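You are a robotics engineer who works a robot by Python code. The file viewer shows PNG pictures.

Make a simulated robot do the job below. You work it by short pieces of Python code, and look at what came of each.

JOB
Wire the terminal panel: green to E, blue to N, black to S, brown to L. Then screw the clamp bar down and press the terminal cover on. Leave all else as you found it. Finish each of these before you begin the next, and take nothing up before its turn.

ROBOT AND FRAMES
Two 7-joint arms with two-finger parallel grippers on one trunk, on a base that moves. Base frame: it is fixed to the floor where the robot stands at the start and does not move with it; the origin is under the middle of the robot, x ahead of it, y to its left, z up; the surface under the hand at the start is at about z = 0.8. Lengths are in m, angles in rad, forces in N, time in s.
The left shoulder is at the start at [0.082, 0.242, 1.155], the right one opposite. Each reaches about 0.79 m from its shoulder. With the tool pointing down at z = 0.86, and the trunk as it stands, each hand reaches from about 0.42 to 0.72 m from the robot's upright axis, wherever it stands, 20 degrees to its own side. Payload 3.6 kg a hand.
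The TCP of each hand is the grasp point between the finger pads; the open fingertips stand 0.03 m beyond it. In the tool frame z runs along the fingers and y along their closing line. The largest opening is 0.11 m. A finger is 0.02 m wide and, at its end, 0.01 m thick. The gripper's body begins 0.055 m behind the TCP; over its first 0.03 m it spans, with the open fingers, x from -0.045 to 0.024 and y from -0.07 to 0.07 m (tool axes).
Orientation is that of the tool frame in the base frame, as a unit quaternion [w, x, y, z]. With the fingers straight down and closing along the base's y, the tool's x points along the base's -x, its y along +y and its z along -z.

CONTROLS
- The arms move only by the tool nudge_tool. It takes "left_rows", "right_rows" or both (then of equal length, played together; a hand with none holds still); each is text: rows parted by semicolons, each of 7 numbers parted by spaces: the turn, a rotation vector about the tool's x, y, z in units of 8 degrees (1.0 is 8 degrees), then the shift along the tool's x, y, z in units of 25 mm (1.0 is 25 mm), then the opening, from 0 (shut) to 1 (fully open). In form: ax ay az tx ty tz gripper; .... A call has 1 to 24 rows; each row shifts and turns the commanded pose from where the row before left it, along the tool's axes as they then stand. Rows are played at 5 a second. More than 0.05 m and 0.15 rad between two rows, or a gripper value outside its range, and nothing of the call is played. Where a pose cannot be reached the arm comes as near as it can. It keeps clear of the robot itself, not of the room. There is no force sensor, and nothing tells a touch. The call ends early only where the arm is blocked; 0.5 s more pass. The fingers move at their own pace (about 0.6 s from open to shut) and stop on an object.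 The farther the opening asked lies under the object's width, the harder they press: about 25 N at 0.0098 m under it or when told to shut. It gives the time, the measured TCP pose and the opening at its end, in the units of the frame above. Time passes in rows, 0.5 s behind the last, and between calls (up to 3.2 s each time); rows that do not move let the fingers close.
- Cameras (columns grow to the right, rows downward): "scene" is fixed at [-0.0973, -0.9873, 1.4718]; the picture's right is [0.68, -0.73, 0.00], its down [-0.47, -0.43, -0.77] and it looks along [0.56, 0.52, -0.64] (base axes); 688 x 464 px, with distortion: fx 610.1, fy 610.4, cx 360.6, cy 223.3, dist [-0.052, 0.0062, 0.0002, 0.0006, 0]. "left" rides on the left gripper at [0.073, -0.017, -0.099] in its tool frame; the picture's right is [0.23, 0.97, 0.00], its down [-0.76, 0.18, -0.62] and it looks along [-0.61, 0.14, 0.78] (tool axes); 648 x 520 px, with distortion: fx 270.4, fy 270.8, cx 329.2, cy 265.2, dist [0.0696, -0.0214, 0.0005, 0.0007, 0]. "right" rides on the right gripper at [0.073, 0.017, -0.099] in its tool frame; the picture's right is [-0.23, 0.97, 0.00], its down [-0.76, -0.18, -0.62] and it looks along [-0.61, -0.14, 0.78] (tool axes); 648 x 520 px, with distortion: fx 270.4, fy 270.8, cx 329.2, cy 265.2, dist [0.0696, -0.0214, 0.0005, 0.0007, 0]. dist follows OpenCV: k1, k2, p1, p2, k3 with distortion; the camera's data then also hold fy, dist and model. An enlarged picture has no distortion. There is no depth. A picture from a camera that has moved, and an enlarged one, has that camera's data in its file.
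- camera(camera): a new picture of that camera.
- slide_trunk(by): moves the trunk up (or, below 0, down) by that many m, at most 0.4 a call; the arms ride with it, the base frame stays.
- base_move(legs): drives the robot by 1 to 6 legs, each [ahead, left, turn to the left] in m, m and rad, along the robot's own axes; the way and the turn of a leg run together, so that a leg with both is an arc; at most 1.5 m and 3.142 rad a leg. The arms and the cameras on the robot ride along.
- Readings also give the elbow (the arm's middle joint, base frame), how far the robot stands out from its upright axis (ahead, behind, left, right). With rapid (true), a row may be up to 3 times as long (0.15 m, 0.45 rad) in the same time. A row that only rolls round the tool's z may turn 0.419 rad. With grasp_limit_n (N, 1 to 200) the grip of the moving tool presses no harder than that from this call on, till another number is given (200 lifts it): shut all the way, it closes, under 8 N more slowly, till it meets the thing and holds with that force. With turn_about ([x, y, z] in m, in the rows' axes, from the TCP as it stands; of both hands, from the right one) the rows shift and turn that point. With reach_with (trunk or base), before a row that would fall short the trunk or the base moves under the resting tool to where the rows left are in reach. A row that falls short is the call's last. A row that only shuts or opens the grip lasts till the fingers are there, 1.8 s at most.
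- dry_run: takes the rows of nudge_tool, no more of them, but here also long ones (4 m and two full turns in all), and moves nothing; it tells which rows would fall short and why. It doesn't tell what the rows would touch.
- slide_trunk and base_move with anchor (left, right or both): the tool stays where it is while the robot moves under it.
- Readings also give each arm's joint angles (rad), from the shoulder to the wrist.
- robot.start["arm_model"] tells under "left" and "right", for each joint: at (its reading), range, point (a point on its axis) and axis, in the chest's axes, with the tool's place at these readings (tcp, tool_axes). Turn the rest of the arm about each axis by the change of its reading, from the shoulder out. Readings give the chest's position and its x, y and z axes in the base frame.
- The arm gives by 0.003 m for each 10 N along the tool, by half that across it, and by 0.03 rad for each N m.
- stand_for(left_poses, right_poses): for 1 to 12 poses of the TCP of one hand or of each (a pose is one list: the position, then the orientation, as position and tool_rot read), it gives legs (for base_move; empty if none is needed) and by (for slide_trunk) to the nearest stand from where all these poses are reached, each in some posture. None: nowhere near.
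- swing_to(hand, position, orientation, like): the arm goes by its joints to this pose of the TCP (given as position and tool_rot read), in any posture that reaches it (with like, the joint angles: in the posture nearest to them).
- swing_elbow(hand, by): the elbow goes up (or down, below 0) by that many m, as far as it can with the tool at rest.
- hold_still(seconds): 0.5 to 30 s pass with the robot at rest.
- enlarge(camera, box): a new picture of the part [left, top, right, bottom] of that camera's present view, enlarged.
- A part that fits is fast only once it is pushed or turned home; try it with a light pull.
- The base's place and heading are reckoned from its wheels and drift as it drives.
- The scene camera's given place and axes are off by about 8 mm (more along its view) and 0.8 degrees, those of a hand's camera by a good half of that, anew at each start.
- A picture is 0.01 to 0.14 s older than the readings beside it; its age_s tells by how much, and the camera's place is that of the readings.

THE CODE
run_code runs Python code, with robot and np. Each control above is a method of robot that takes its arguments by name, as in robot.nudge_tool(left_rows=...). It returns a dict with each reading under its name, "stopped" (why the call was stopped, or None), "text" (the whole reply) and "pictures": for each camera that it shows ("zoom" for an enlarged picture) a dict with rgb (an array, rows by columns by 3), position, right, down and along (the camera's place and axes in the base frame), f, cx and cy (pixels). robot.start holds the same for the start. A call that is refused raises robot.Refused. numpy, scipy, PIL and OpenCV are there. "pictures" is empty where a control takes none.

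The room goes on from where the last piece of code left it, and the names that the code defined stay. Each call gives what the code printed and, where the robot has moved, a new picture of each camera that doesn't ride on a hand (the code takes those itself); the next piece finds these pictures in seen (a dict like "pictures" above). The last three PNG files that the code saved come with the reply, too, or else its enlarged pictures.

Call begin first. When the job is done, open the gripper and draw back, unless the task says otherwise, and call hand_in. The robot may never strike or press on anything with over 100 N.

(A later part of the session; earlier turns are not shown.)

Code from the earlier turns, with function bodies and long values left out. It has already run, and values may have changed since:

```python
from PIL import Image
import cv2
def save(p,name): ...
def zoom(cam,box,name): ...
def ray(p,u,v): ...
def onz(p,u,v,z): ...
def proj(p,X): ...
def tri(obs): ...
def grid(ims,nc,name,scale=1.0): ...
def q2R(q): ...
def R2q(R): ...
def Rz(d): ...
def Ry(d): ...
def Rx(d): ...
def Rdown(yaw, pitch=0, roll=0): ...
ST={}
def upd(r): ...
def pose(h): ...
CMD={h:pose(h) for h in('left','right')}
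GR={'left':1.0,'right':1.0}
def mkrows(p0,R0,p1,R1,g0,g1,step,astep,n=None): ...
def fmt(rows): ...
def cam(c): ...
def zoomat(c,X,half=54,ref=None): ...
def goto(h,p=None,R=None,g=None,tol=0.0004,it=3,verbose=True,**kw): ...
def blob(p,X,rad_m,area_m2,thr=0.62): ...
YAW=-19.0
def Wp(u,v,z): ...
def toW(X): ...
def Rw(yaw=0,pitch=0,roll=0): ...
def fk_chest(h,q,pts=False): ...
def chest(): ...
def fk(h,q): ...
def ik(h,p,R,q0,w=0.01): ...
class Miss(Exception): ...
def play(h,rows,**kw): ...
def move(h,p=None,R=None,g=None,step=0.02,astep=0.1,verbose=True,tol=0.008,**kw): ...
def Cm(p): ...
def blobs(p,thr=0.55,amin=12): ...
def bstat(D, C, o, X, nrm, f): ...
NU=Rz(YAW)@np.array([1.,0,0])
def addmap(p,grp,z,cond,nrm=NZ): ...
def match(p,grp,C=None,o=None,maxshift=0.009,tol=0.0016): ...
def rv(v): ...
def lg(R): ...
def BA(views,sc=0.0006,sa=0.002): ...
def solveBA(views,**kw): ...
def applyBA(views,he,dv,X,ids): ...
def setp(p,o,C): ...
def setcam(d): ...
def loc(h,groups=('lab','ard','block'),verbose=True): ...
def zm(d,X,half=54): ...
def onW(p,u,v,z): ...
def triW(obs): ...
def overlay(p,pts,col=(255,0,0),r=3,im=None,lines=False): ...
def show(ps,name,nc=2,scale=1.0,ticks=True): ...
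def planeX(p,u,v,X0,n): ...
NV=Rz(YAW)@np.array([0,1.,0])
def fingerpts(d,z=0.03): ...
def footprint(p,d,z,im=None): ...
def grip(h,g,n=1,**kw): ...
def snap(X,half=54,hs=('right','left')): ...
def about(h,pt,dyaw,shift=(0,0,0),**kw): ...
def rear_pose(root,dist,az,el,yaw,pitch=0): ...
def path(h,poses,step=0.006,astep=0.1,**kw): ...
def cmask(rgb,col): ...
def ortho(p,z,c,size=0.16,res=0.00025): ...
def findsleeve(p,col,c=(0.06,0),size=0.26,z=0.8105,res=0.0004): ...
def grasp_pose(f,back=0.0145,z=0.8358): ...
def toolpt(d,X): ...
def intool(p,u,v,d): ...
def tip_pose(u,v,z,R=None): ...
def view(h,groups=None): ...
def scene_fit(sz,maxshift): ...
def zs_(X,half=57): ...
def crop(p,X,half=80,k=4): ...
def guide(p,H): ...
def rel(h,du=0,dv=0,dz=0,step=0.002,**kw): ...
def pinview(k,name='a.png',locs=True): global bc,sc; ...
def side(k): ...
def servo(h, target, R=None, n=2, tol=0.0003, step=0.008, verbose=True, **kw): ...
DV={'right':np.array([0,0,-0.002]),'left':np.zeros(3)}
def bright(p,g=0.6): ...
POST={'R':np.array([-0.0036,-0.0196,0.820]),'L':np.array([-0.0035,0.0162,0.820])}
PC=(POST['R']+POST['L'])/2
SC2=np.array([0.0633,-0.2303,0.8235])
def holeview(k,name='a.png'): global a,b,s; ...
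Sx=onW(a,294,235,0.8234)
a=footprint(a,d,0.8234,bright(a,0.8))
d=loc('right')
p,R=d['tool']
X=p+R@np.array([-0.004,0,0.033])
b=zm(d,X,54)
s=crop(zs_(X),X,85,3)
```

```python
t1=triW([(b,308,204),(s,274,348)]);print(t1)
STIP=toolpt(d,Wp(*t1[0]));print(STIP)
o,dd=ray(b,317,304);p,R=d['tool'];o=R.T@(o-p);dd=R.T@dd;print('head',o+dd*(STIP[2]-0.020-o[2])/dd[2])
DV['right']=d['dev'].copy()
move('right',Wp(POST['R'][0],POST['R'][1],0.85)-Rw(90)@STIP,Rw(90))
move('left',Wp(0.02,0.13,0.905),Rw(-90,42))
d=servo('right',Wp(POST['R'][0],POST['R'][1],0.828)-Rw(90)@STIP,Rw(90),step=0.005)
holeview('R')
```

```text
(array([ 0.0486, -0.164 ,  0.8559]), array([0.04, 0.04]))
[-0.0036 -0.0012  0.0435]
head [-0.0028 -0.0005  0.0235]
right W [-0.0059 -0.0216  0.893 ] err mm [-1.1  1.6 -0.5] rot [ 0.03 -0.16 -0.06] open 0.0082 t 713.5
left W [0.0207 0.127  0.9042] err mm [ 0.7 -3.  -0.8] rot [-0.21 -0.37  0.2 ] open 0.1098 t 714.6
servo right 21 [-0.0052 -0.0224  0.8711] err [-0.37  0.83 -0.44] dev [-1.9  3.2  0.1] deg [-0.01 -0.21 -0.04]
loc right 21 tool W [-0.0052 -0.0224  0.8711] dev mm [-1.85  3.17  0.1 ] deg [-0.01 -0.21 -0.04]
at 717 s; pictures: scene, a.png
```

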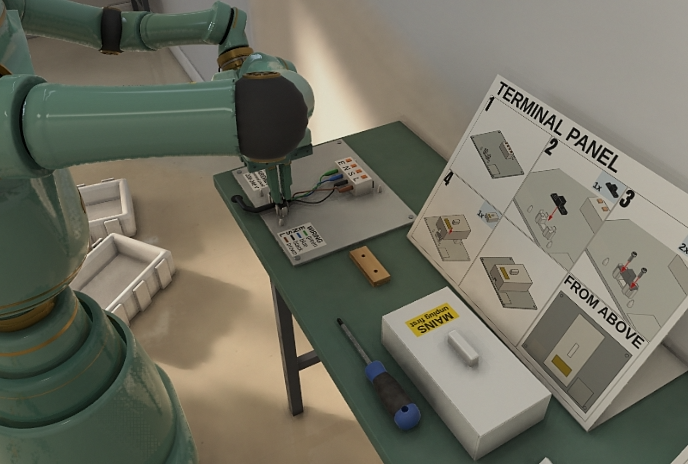

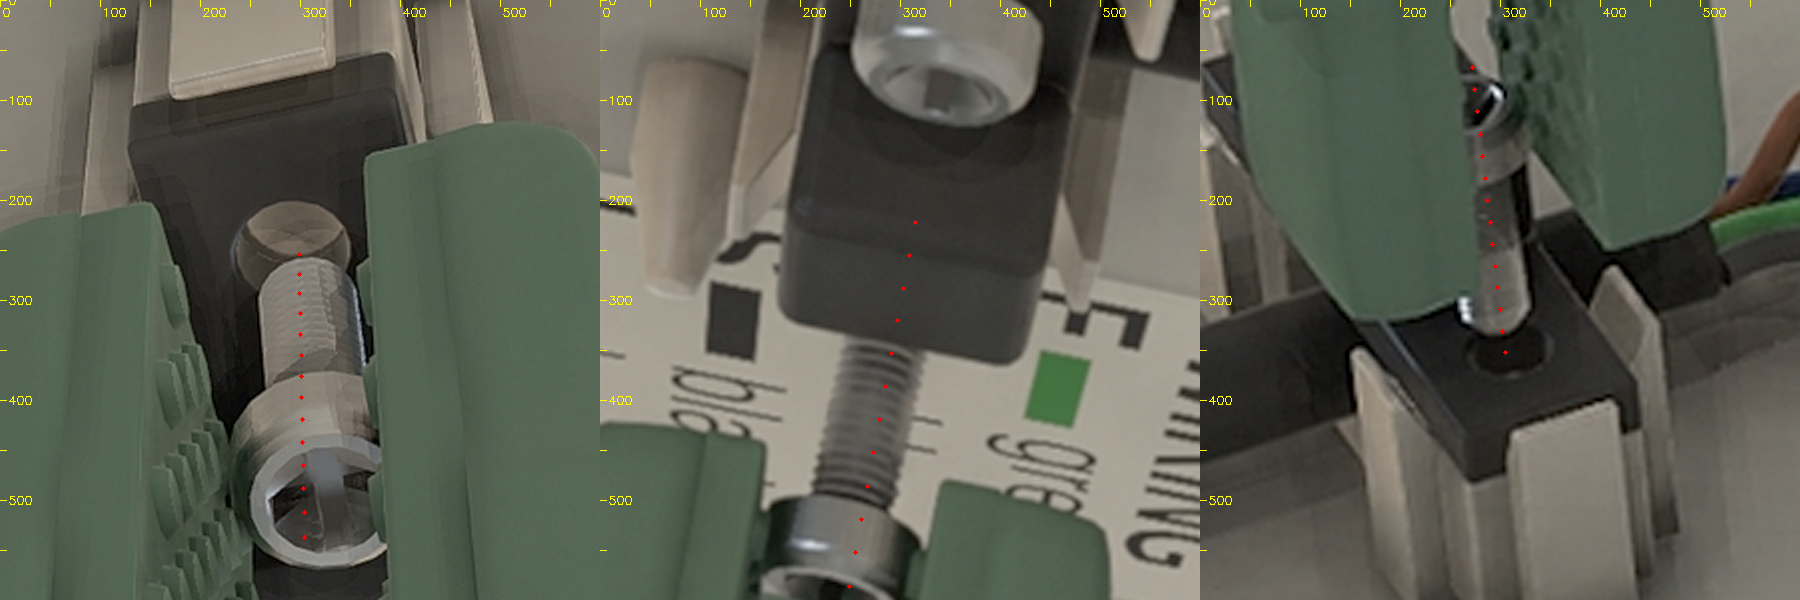

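```python
rel('right',0.7,-0.6,0,step=0.001)
X=Wp(POST['R'][0],POST['R'][1],0.829);ims=[]
for dz in(-2.5,-2.5,-2.5,-2.5,-2):
    rel('right',0,0,dz,step=0.001);d=loc('right');p,R=d['tool'];print(toW(p+R@STIP))
    ims.append(bright(crop(zs_(X),X,66,3),0.7))
    if d['dev'][2]>0.0016: break
show(ims,'b.png',5)
holeview('R')
```

```text
loc right 21 tool W [-0.0051 -0.0239  0.8689] dev mm [-2.46  2.26  0.37] deg [-0.01 -0.21 -0.03]
[-0.0037 -0.0203  0.8253]
loc right 21 tool W [-0.005  -0.0234  0.8664] dev mm [-2.43  2.77  0.41] deg [-0.02 -0.19 -0.06]
[-0.0037 -0.0198  0.8229]
loc right 21 tool W [-0.0051 -0.0241  0.8639] dev mm [-2.5   2.04  0.38] deg [-0.02 -0.19 -0.07]
[-0.0038 -0.0205  0.8203]
loc right 21 tool W [-0.0046 -0.0237  0.8608] dev mm [-2.01  2.48 -0.23] deg [-0.03 -0.19 -0.06]
[-0.0033 -0.0201  0.8172]
loc right 21 tool W [-0.0045 -0.0232  0.8586] dev mm [-1.86  2.94 -0.4 ] deg [-0.04 -0.2  -0.04]
[-0.0031 -0.0196  0.8151]
loc right 21 tool W [-0.0045 -0.0232  0.8586] dev mm [-1.86  2.94 -0.41] deg [-0.04 -0.2  -0.04]
at 721 s; pictures: scene, b.png, a.png
```

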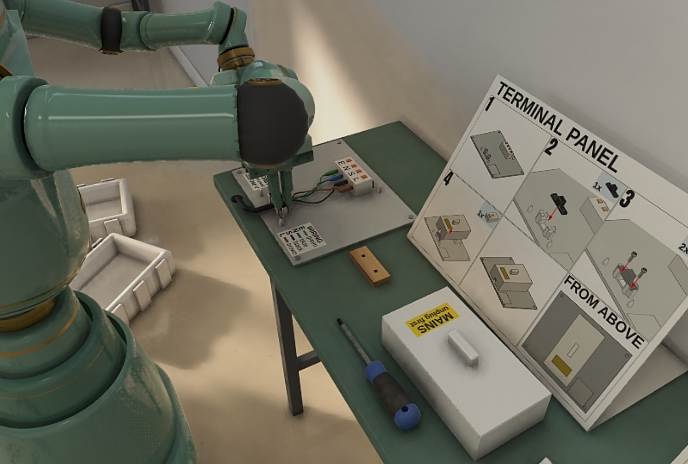

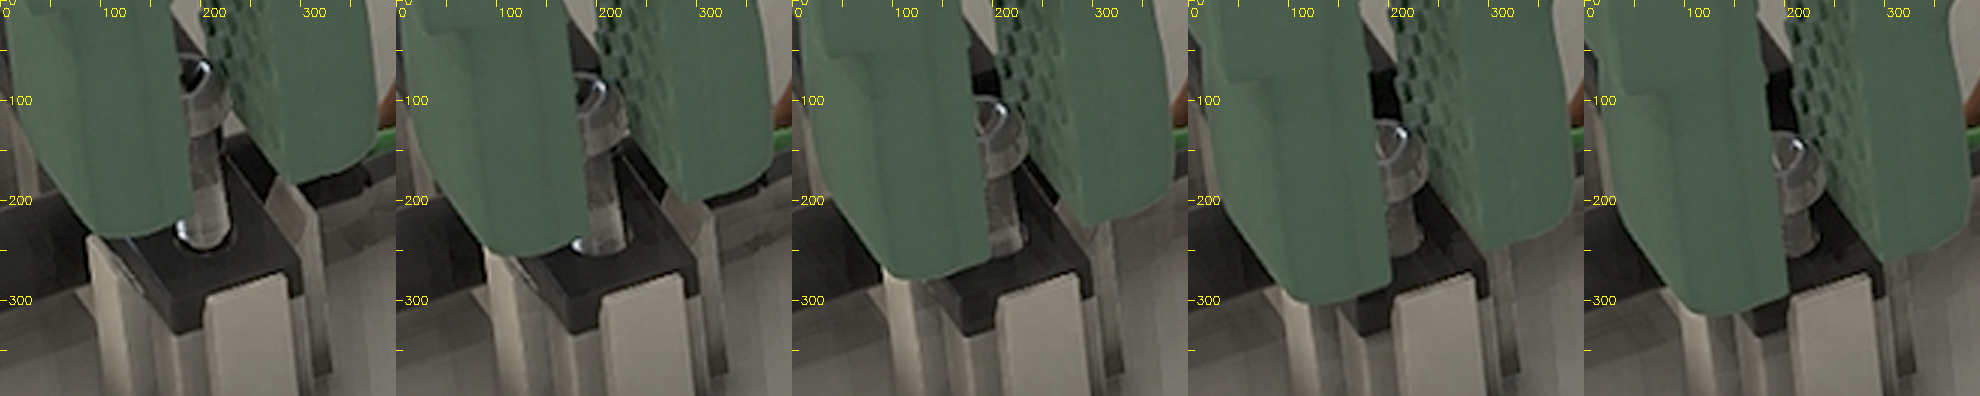

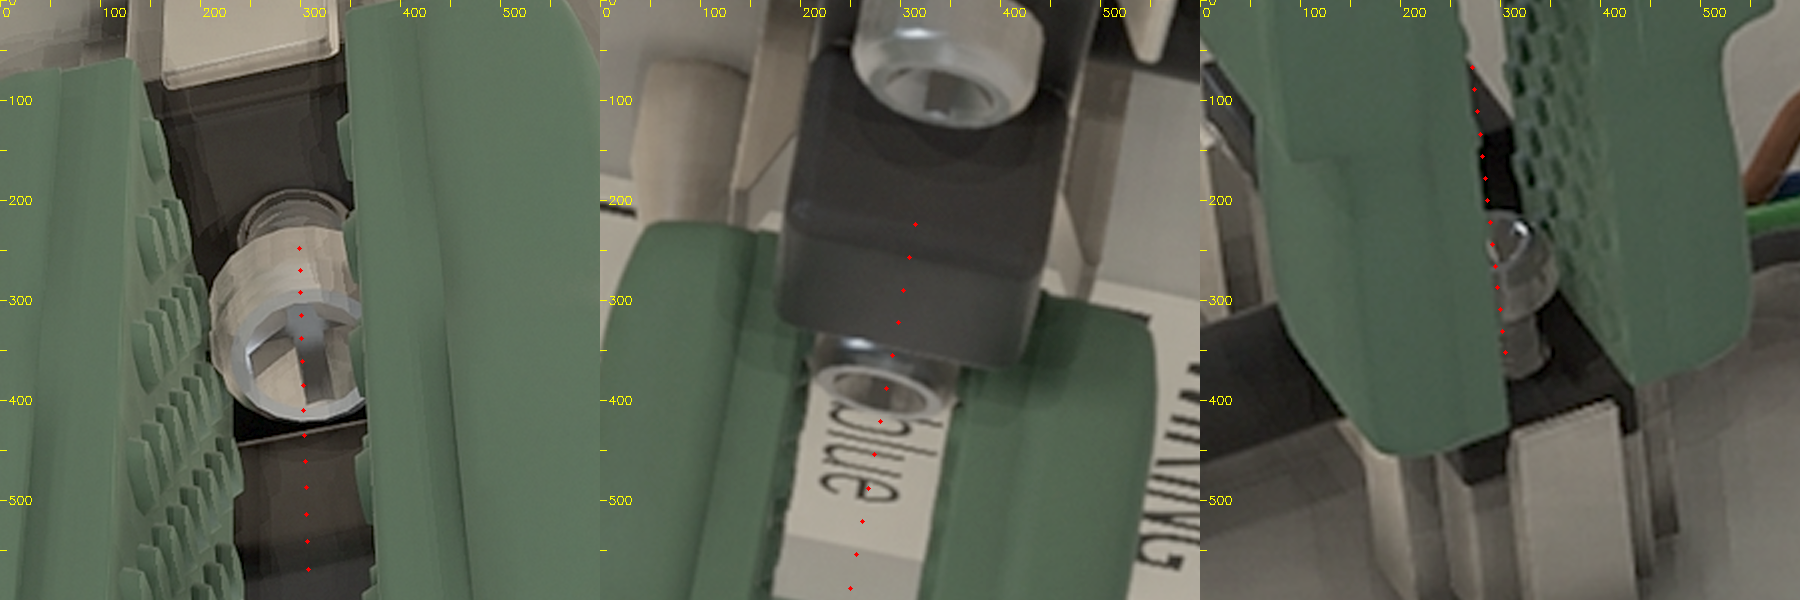

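```python
rel('right',0,0,-0.7)
grip('right',0.13,2)
rel('right',0,0,25,step=0.005)
move('left',Wp(0.02,0.20,0.90),Rw(-90,48))
move('right',Wp(0.068,-0.014,0.875),Rw(0),g=0.6)
d=loc('right');X=Wp(PC[0],PC[1],0.83);a=zm(d,X,60);s=crop(zs_(X),X,110,3);aH0=a;sH0=s
move('right',Wp(0.02,-0.30,0.93),Rw(0),g=0.9)
d=loc('right');dD=d
Xd=Wp(-0.03,-0.38,0.815)
b=zm(d,Wp(-0.025,-0.43,0.815),110);c=zm(d,Wp(-0.028,-0.30,0.805),70)
s2=zs_(Wp(-0.025,-0.43,0.815),57);s3=zs_(Wp(-0.028,-0.31,0.805),57)
show([bright(a,0.8),bright(s,0.8)],'a.png',2)
show([bright(x,0.75) for x in(b,c,s2,s3)],'b.png',2)
```

```text
open 0.0142
left W [0.0186 0.199  0.9011] err mm [-1.4 -1.   1.1] rot [-0.2  -0.25  0.11] open 0.1098 t 724.7
right W [ 0.0657 -0.0145  0.8756] err mm [-2.3 -0.5  0.6] rot [-0.11 -0.02 -0.11] open 0.0661 t 728.2
loc right 28 tool W [ 0.066  -0.0126  0.876 ] dev mm [-2.    1.39  1.01] deg [-0.16 -0.03 -0.09]
right W [ 0.0167 -0.2994  0.9299] err mm [-3.3  0.6 -0.1] rot [-0.11 -0.02  0.11] open 0.0994 t 731.7
loc right 10 tool W [ 0.0182 -0.2969  0.9299] dev mm [-1.79  3.06 -0.1 ] deg [0.14 0.12 0.07]
at 732 s; pictures: scene, a.png, b.png
```

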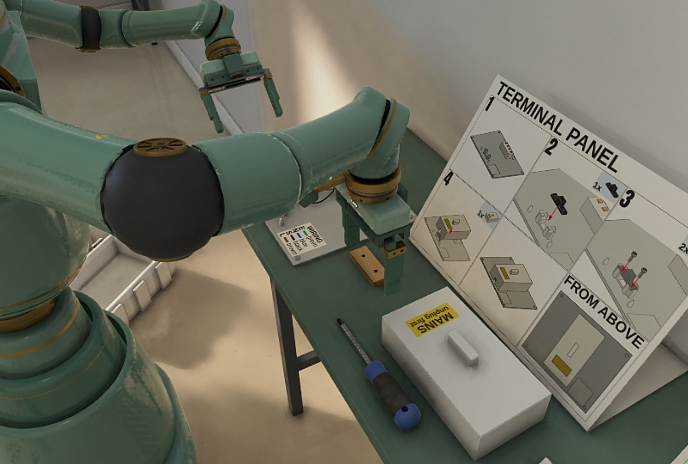

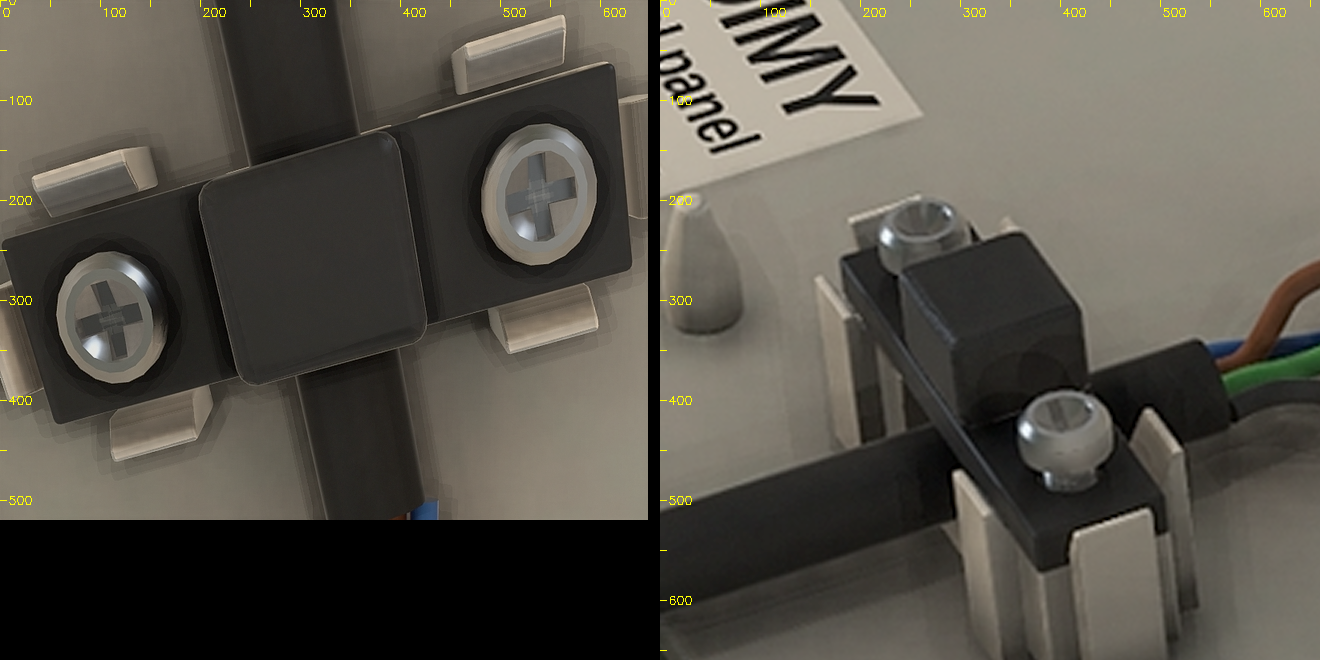

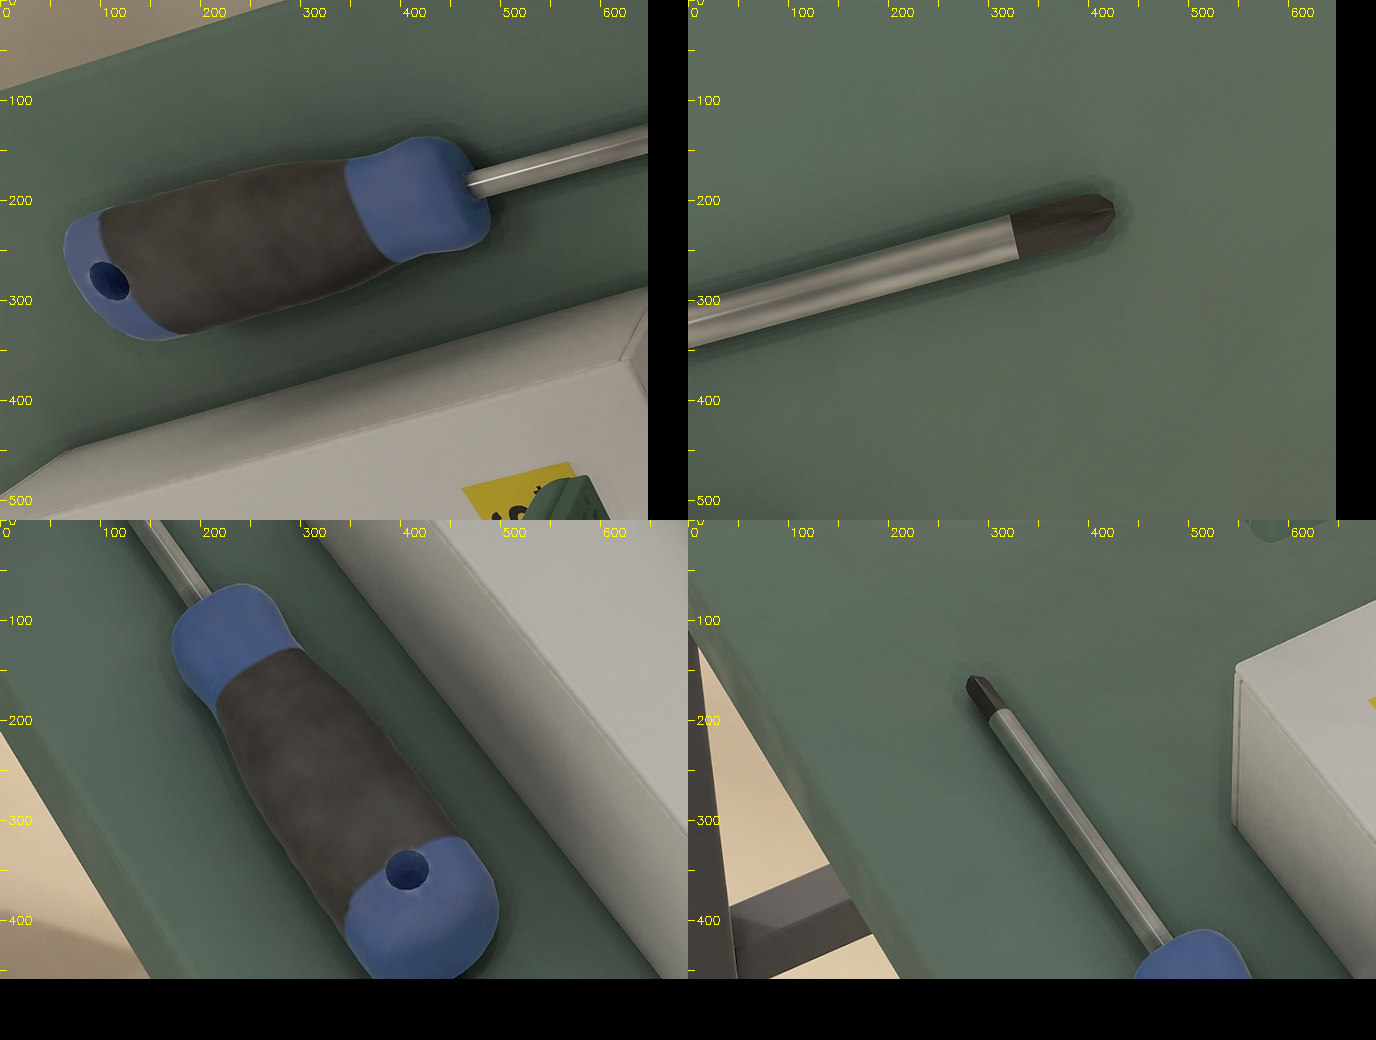

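```python
print('heads',triW([(a,111,320),(s,406,412)]),triW([(a,540,196),(s,263,222)]))
T=triW([(c,427,211),(s3,284,159)]);B=triW([(c,326,237),(s3,313,194)]);Hh=triW([(b,110,281),(s2,407,350)]);print(T,B,Hh)
for z in(0.812,0.815,0.818): print('root',onW(b,472,186,z),onW(s2,207,78,z))
for n,u1,u2 in [('neck',(346,163),(400,262)),('belly',(220,179),(275,311)),('collar',(425,136),(470,247)),('rear',(100,211),(190,333))]:
    p1,p2=onW(b,*u1,0.816),onW(b,*u2,0.816);print(n,p1,p2,np.linalg.norm(p1-p2))
print('end',onW(b,75,295,0.816))
print('cover base',onW(b,70,450,0.8),onW(b,647,287,0.8),onW(s3,545,308,0.8))
print('cover top',triW([(b,623,361),(s3,552,148)]))
print('table edge',onW(b,0,92,0.8),onW(b,285,0,0.8))
```

```text
heads (array([-0.0033, -0.0196,  0.8317]), array([0.22, 0.22])) (array([-0.0033,  0.0159,  0.8315]), array([0.06, 0.06]))
(array([-0.03  , -0.2828,  0.8044]), array([0.09, 0.09])) (array([-0.0305, -0.2987,  0.8078]), array([0.13, 0.13])) (array([-0.0348, -0.4714,  0.8306]), array([0.19, 0.19]))
root [-0.0313 -0.3838  0.812 ] [-0.0301 -0.3798  0.812 ]
root [-0.0317 -0.3824  0.815 ] [-0.0312 -0.3818  0.815 ]
root [-0.0321 -0.381   0.818 ] [-0.0324 -0.3837  0.818 ]
neck [-0.0434 -0.4087  0.816 ] [-0.0197 -0.409   0.816 ] 0.023752771508089993
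belly [-0.0474 -0.4404  0.816 ] [-0.0159 -0.4485  0.816 ] 0.03242646360487076
collar [-0.0443 -0.3872  0.816 ] [-0.0189 -0.3896  0.816 ] 0.02547665840548258
rear [-0.0479 -0.4743  0.816 ] [-0.016  -0.4748  0.816 ] 0.031933566905481964
end [-0.0318 -0.4969  0.816 ]
cover base [ 0.0115 -0.5538  0.8   ] [ 0.0054 -0.3547  0.8   ] [ 0.0041 -0.3504  0.8   ]
cover top (array([ 0.0052, -0.3495,  0.8545]), array([0.4, 0.4]))
table edge [-0.076  -0.4911  0.8   ] [-0.076  -0.4113  0.8   ]
at 732 s; pictures: none, as the robot has not moved
```

```python
SD_TIP=np.array([-0.030,-0.283,0.8064]);SD_AX=np.array([-0.0105,-1,0.061]);SD_AX/=np.linalg.norm(SD_AX)
def sdpt(s): return SD_TIP+s*SD_AX
print(sdpt(0.12),sdpt(0.2))
def track(h,poses,q,n=6):
    out=[]
    for (pa,Ra),(pb,Rb) in zip(poses[:-1],poses[1:]):
        w=lg(Ra.T@Rb)
        for i in range(1,n+1):
            q,e=ik(h,pa+(pb-pa)*i/n,Ra@rv(w*i/n),q)
        print(q.round(2),round(e,4),'elbow',toW(fk(h,q)[2][3]).round(2))
    return q
g=sdpt(0.12)
for name,y0,seq in [('A',89.4,[(180,0),(200,-45),(215,-90)]),('B',-90.6,[(0,0),(20,45),(35,90)])]:
    print(name)
    poses=[CMD['right'],(Wp(g[0],g[1],0.9),Rw(y0)),(Wp(g[0],g[1],0.832),Rw(y0)),(Wp(g[0],g[1],1.0),Rw(y0))]+[(Wp(*p),Rw(*o)) for p,o in zip([(-0.05,-0.25,1.02),(-0.05,-0.12,1.02),(-0.05,0.0,1.0)],seq)]
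    track('right',poses,np.array(ST['right_joint angles']))
print('left')
track('left',[CMD['left'],(Wp(-0.04,0.15,1.12),Rw(-55)),(Wp(-0.04,0.01,1.12),Rw(-55)),(Wp(-0.04,0.01,1.055),Rw(-55)),(Wp(-0.003,-0.02,1.0),Rw(45)),(Wp(-0.003,-0.02,1.0),Rw(-90)),(Wp(-0.003,-0.02,1.0),Rw(-225))],np.array(ST['left_joint angles']))
```

```text
[-0.0313 -0.4028  0.8137] [-0.0321 -0.4826  0.8186]
A
[ 1.94  1.41 -2.01  1.69  2.04 -1.58 -0.82] 0.0001 elbow [-0.31 -0.45  1.16]
[ 1.79  1.34 -2.07  1.61  1.93 -1.32 -0.92] 0.0 elbow [-0.29 -0.44  1.15]
[ 2.14  1.44 -1.92  1.71  2.28 -1.97 -0.65] 0.0 elbow [-0.32 -0.45  1.18]
[ 2.08  1.28 -1.78  2.08  2.36 -1.99 -1.69] 0.0 elbow [-0.27 -0.44  1.19]
[ 1.94  1.28 -1.76  2.51  1.37 -1.25 -1.76] 0.1292 elbow [-0.27 -0.44  1.18]
[ 1.35  0.98 -1.93  2.51 -0.47 -1.23 -1.01] 0.0028 elbow [-0.21 -0.39  1.07]
B
[ 2.17  1.39 -2.28  1.69  2.06 -1.52  2.29] 0.0 elbow [-0.3  -0.45  1.17]
[ 1.99  1.31 -2.32  1.61  1.96 -1.24  2.19] 0.0 elbow [-0.28 -0.44  1.16]
[ 2.39  1.42 -2.2   1.71  2.28 -1.91  2.46] 0.0 elbow [-0.32 -0.45  1.19]
[ 2.3   1.26 -2.03  2.08  2.35 -1.88  1.39] 0.0 elbow [-0.27 -0.43  1.21]
[ 2.12  1.26 -1.96  2.51  1.34 -1.19  1.39] 0.1298 elbow [-0.27 -0.43  1.19]
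[ 1.4   0.97 -1.98  2.51 -0.47 -1.26  2.17] 0.0027 elbow [-0.2  -0.39  1.08]
left
[ 2.12  0.38 -1.53  1.79  2.65 -2.06  1.16] 0.0001 elbow [-0.11  0.43  1.27]
[ 2.13 -0.06 -1.53  1.38  2.63 -2.04  1.18] 0.0 elbow [-0.1   0.29  1.27]
[ 1.99 -0.04 -1.57  1.47  2.44 -1.93  1.18] 0.0 elbow [-0.08  0.3   1.23]
[ 2.13 -0.23 -1.97  1.22  2.56 -1.52  2.52] 0.0 elbow [-0.1   0.24  1.26]
[ 1.79 -0.17 -1.53  1.22  2.26 -1.99  0.47] 0.0 elbow [-0.08  0.26  1.17]
[ 1.48 -0.25 -1.1   1.22  2.15 -2.57 -1.57] 0.0001 elbow [-0.1   0.24  1.09]
at 732 s; pictures: none, as the robot has not moved
```

```python
for name,y0,seq in [('A',89.4,[(180,0),(235,-30),(250,-60),(255,-90)]),('B',-90.6,[(0,0),(55,30),(70,60),(75,90)])]:
    print(name)
    poses=[CMD['right'],(Wp(g[0],g[1],0.9),Rw(y0)),(Wp(g[0],g[1],1.0),Rw(y0))]+[(Wp(*p),Rw(*o)) for p,o in zip([(0.0,-0.2,1.0),(0.01,-0.08,1.0),(0.01,0.0,1.0),(0.0,0.05,1.0)],seq)]
    track('right',poses,np.array(ST['right_joint angles']))
```

```text
A
[ 1.94  1.41 -2.01  1.69  2.04 -1.58 -0.82] 0.0001 elbow [-0.31 -0.45  1.16]
[ 2.15  1.44 -1.92  1.71  2.28 -1.97 -0.65] 0.0 elbow [-0.32 -0.45  1.18]
[ 1.97  1.05 -1.75  1.93  2.28 -1.88 -1.67] 0.0 elbow [-0.21 -0.4   1.19]
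[ 1.68  1.04 -1.47  2.14  1.86 -1.3  -2.63] 0.0 elbow [-0.2  -0.4   1.15]
[ 0.57  0.24 -0.12  2.12  1.78 -1.95 -3.  ] 0.0012 elbow [-0.24 -0.22  0.89]
[ 0.53 -0.4   0.34  2.01  2.18 -2.58 -3.  ] 0.1957 elbow [-0.26 -0.03  0.89]
B
[ 2.17  1.39 -2.28  1.69  2.06 -1.52  2.29] 0.0 elbow [-0.3  -0.45  1.17]
[ 2.4   1.42 -2.2   1.71  2.28 -1.91  2.46] 0.0 elbow [-0.32 -0.45  1.19]
[ 2.15  1.02 -1.98  1.93  2.28 -1.74  1.39] 0.0 elbow [-0.21 -0.4   1.22]
[ 1.87  1.04 -1.7   2.14  1.86 -1.18  0.48] 0.0 elbow [-0.2  -0.4   1.18]
[ 1.54  1.03 -1.54  2.12  1.78 -0.54 -0.14] 0.0001 elbow [-0.2  -0.4   1.12]
[ 0.79  0.81 -0.92  2.01  2.31 -0.44 -1.1 ] 0.0001 elbow [-0.24 -0.35  0.98]
at 732 s; pictures: none, as the robot has not moved
```

```python
Rp=Rw(-90.6,3.5);g=sdpt(0.121)
DVs=np.array([-0.002,0.003,0])
gp=Wp(*(g-DVs))-Rp[:,2]*0.0195
move('right',Wp(-0.03,-0.36,0.95),Rw(-45),g=0.38)
move('right',gp+[0,0,0.09],Rp)
move('right',gp+[0,0,0.032],Rp)
d=loc('right',verbose=False);d['tool']=(d['tool'][0]+Rz(YAW)@DVs,d['tool'][1]);setcam(d)
a=zm(d,Wp(*g),110);s=zs_(Wp(*g),57)
show([overlay(a,[Wp(*sdpt(x)) for x in np.arange(0.06,0.201,0.02)],r=2,im=footprint(a,d,0.8137,bright(a,0.8))),overlay(s,[Wp(*sdpt(x)) for x in np.arange(0.06,0.201,0.02)],r=2,im=bright(s,0.8)),d['raw']],'a.png',3)
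```

```text
right W [-0.0321 -0.3596  0.9512] err mm [-2.1  0.4  1.2] rot [ 0.03 -0.36 -0.01] open 0.0417 t 733.7
right W [-0.0311 -0.4049  0.9243] err mm [-1.8  0.7  1.1] rot [0.1  0.16 0.12] open 0.0417 t 735.7
right W [-0.0323 -0.4039  0.8649] err mm [-3.   1.7 -0.3] rot [ 0.04  0.06 -0.03] open 0.0417 t 736.8
at 737 s; pictures: scene
```

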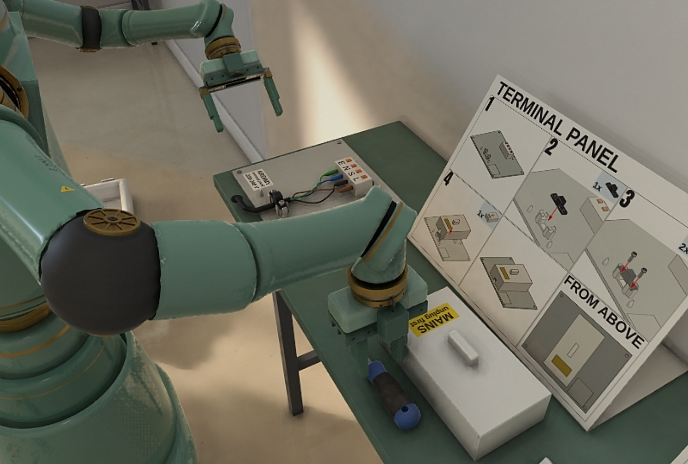

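View /workdir/runs/start0/a.png

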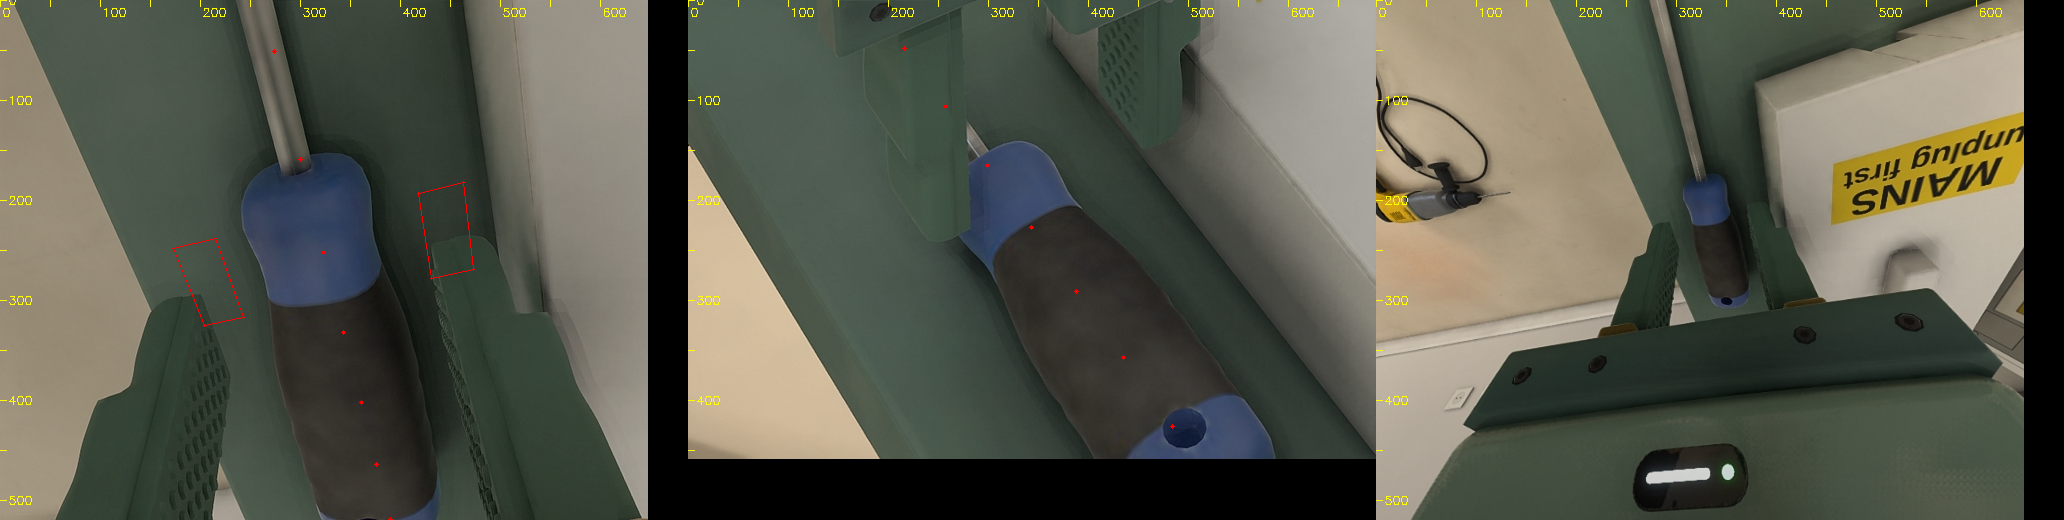

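```python
gp=gp-NU*0.001
move('right',gp,step=0.006,g=0.34)
grip('right',0.0,3,grasp_limit_n=200)
SD_PICK=(CMD['right'][0].copy(),CMD['right'][1].copy())
c0=cam('right')
rel('right',0,0,25,step=0.005)
rel('right',0,0,110,step=0.015)
c1=cam('right');s=zs_(CMD['right'][0],130)
show([c0,c1,s],'b.png',3);print(ST['right_opening'])
```

```text
right W [-0.0324 -0.4052  0.8335] err mm [-2.2  0.3  0.3] rot [ 0.04  0.06 -0.03] open 0.0374 t 738.4
open 0.0266
0.0266
at 743 s; pictures: scene
```

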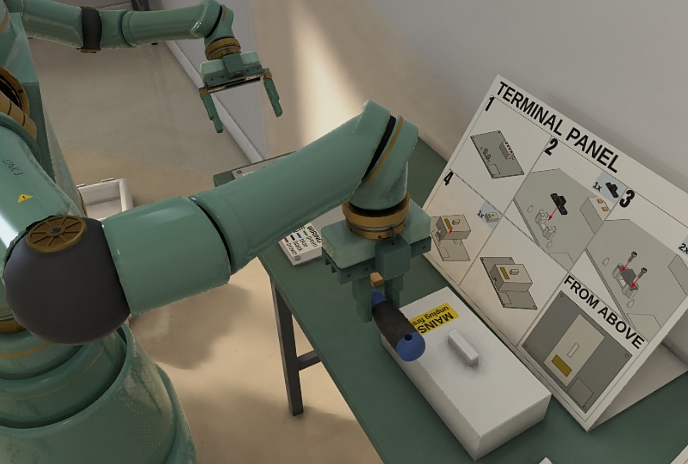

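```python
def grid(ims,nc,name,scale=1.0):
    h=max(i.shape[0] for i in ims);w=max(i.shape[1] for i in ims);nc=min(nc,len(ims))
    if nc*w*scale>2000: nc=int(2000//(w*scale))
    nr=(len(ims)+nc-1)//nc
    G=np.zeros((nr*h,nc*w,3),np.uint8)
    for k,i in enumerate(ims): G[(k//nc)*h:(k//nc)*h+i.shape[0],(k%nc)*w:(k%nc)*w+i.shape[1]]=i
    if scale!=1: G=cv2.resize(G,None,fx=scale,fy=scale,interpolation=cv2.INTER_AREA)
    Image.fromarray(G).save(name)
def check(h,poses):
    rows=[];pa,Ra=CMD[h]
    for pb,Rb in poses: rows+=mkrows(pa,Ra,np.array(pb),Rb,GR[h],GR[h],0.1,0.4);pa,Ra=np.array(pb),Rb
    t=robot.dry_run(**{h+'_rows':fmt(rows[:24])})['text'];print(len(rows),t);return 'short' not in t
move('left',Wp(0.0,0.27,1.0),Rw(-60,20),g=0.55)
move('left',Wp(0.0,0.25,1.14),Rw(-30,0))
HPATH=[(Wp(-0.03,-0.33,1.0),Rw(-60,3.5)),(Wp(0.0,-0.2,1.0),Rw(0,5)),(Wp(0.01,-0.08,1.0),Rw(45,30)),(Wp(0.015,0.0,1.0),Rw(58,60)),(Wp(0.0,0.04,1.0),Rw(60,90))]
if check('right',HPATH):
    path('right',HPATH,step=0.015,astep=0.09)
print(ST['right_joint angles'],toW(ST['right_elbow']),toW(pose('right')[0]),ST['right_opening'])
p,R=CMD['right'];s=zs_(p+R@np.array([0.02,0,0.02]),100)
show([c0,c1,s,cam('left')],'a.png',2)
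```

```text
left W [0.0006 0.2684 0.9994] err mm [ 0.6 -1.6 -0.6] rot [-0.29 -0.25  0.06] open 0.0602 t 744.9
left W [-0.0002  0.2481  1.1392] err mm [-0.2 -1.9 -0.8] rot [0.   0.   0.23] open 0.0602 t 747.0
12 every row is in reach
[0.789, 0.89, -1.028, 2.199, 0.398, -0.143, 0.639] [-0.2475 -0.3708  0.9849] [-0.0028  0.0412  1.0003] 0.0263
at 756 s; pictures: scene, a.png
```

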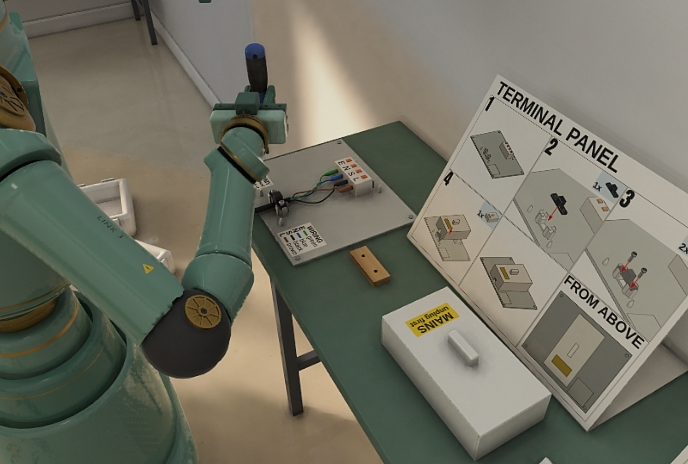

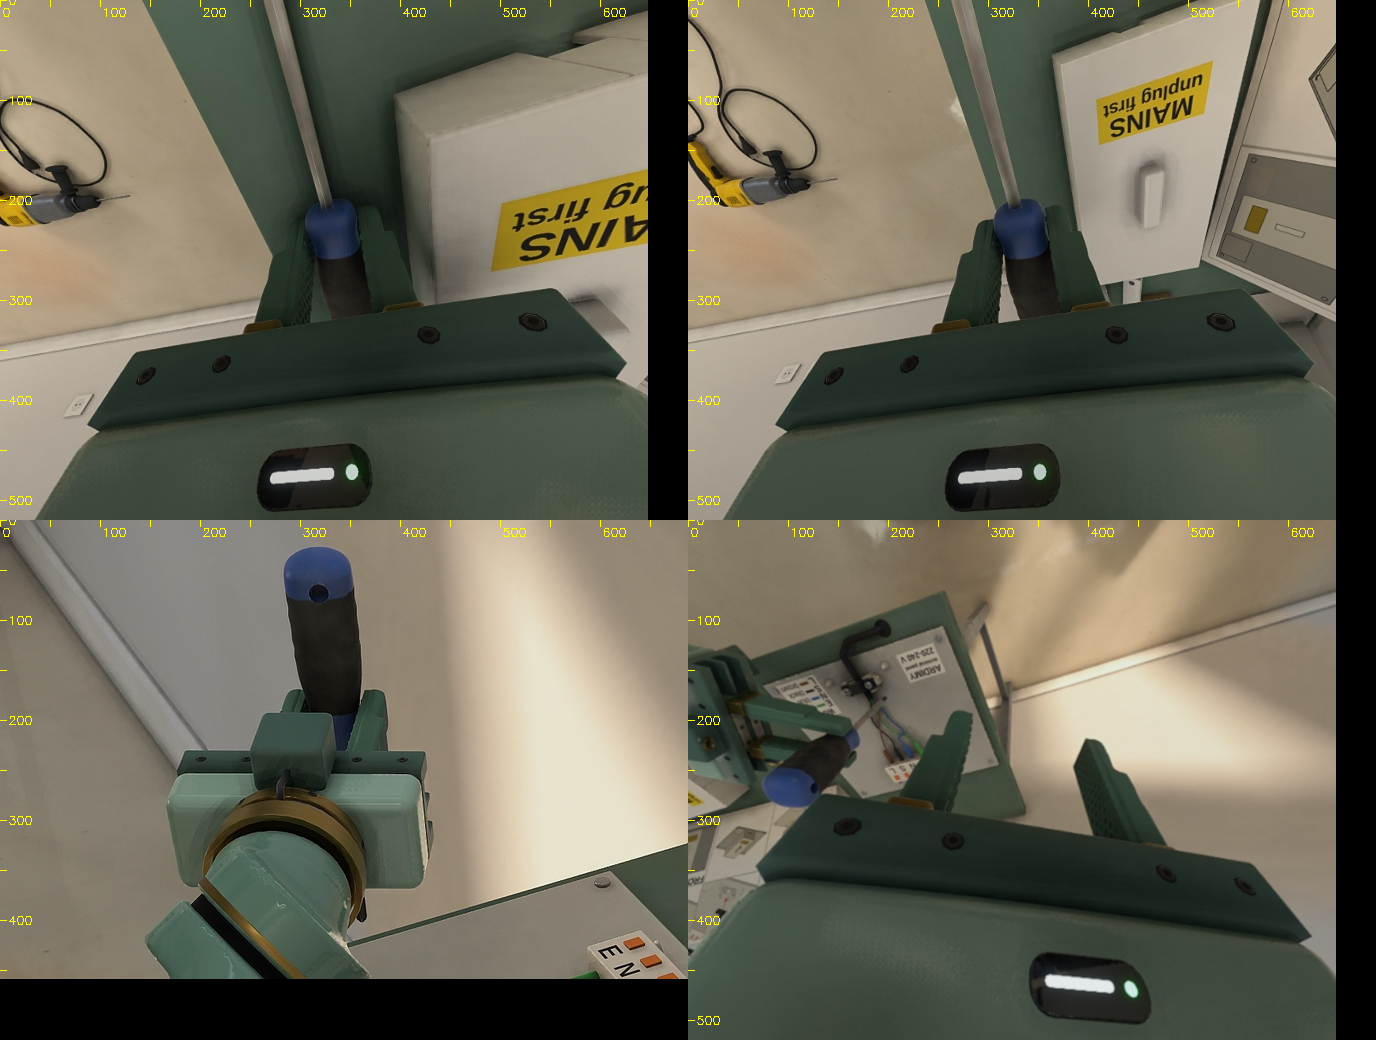

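```python
def axpts(p,R,ss): return [p+R@np.array([0.121-x,0,0.0195]) for x in ss]
p,R=CMD['right'];pr=p+Rz(YAW)@np.array([-0.0015,0.0015,0])
A=axpts(pr,R,np.arange(0,0.201,0.02));E=A[-1];print(toW(E))
move('left',np.array([E[0],E[1],1.14])+NV*0.06,Rw(-30))
dl=loc('left');b=zm(dl,A[6],150)
move('left',np.array([E[0],E[1],1.125]),Rw(-30))
dl2=loc('left');c=zm(dl2,A[7],130);s=zs_(A[9],70)
show([overlay(b,A,r=2,im=bright(b,0.8)),overlay(c,A,r=2,im=footprint(c,dl2,1.06,bright(c,0.8))),overlay(s,A,r=2,im=bright(s,0.8))],'a.png',2)
```

```text
[0.0082 0.0584 1.079 ]
left W [0.0082 0.1154 1.14  ] err mm [-0.1 -3.   0. ] rot [ 0.22 -0.14 -0.03] open 0.0602 t 757.8
loc left 20 tool W [0.0085 0.1164 1.138 ] dev mm [ 0.23 -1.95 -2.04] deg [ 0.05 -0.18  0.12]
left W [0.0081 0.0558 1.125 ] err mm [-0.2 -2.6  0. ] rot [ 0.22 -0.14 -0.03] open 0.0602 t 759.1
loc left 15 tool W [0.0092 0.0572 1.1228] dev mm [ 0.94 -1.18 -2.24] deg [-0.23 -0.08  0.08]
at 759 s; pictures: scene, a.png
```

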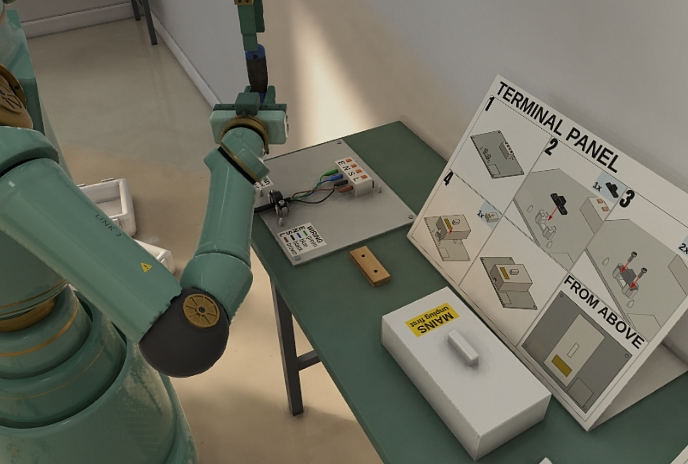

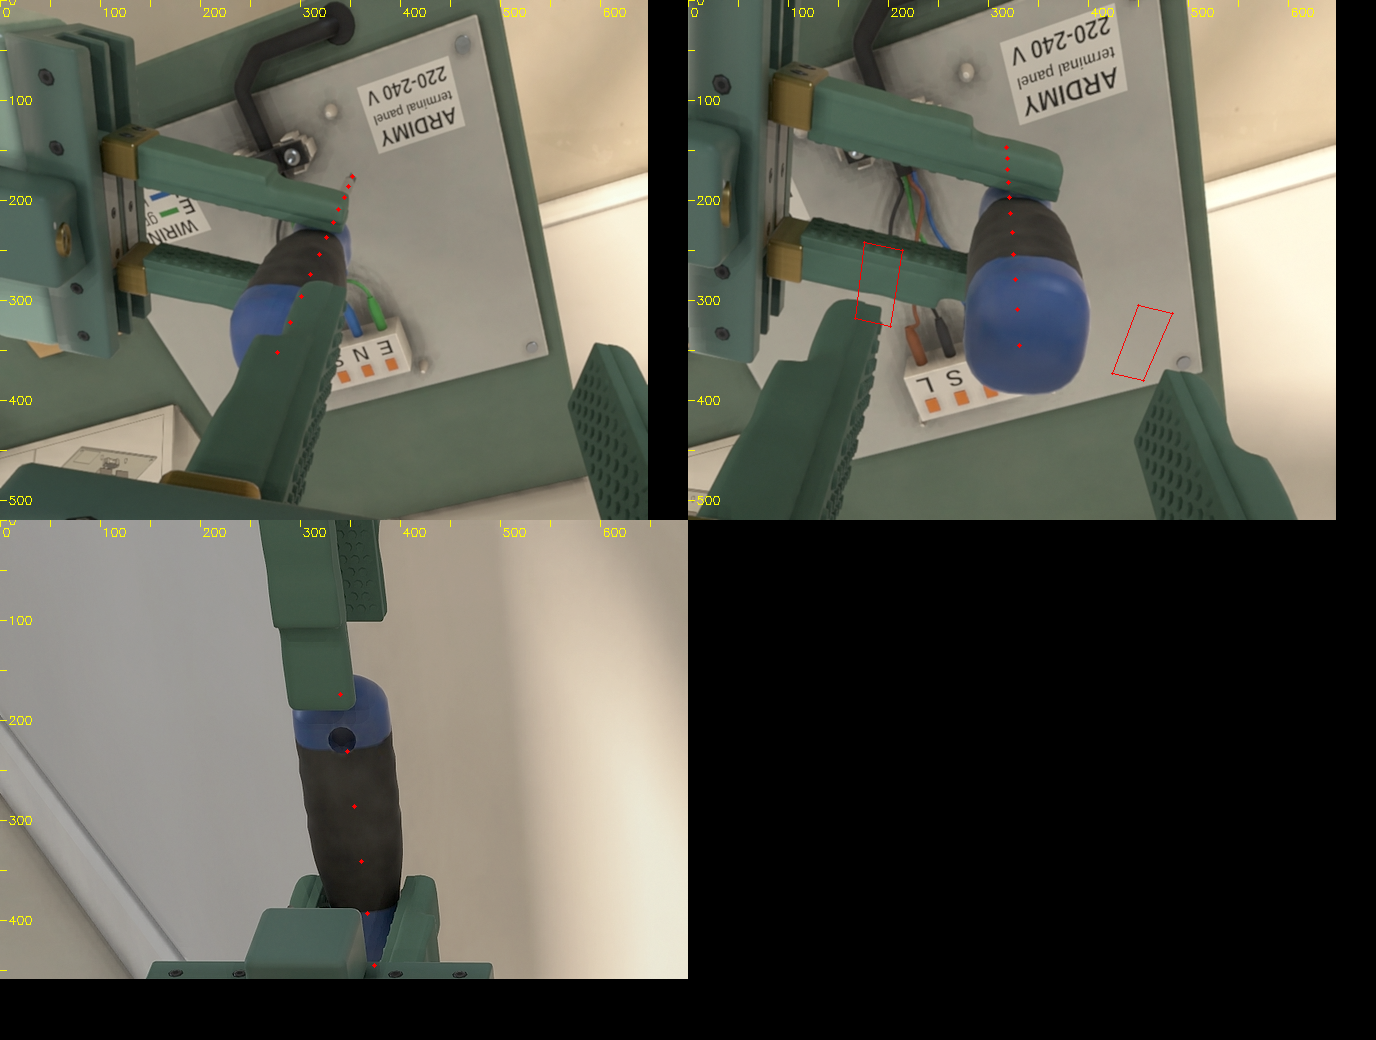

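```python
tg=E+Rz(YAW+60)@np.array([0.002,0,0])-Rz(YAW)@dl2['dev'];tg[2]=1.0545
move('left',tg,step=0.01,g=0.45)
dl=loc('left');c=zm(dl,A[7],110);s=zs_(A[8],70);r0=cam('right')
grip('left',0.0,4,grasp_limit_n=200)
dl=loc('left');c2=zm(dl,A[7],110);s2=zs_(A[8],70)
show([bright(c,0.8),bright(s,0.8),bright(c2,0.8),bright(s2,0.8)],'a.png',2)
```

```text
left W [0.0088 0.0594 1.0537] err mm [ 0.5 -1.9 -0.8] rot [ 0.22 -0.14 -0.03] open 0.0491 t 761.0
loc left 15 tool W [0.0088 0.0597 1.052 ] dev mm [ 0.44 -1.65 -2.54] deg [-0.06 -0.08  0.1 ]
open 0.0289
loc left 15 tool W [0.0084 0.0598 1.0522] dev mm [ 0.05 -1.54 -2.3 ] deg [-0.11 -0.    0.14]
at 762 s; pictures: scene, a.png
```

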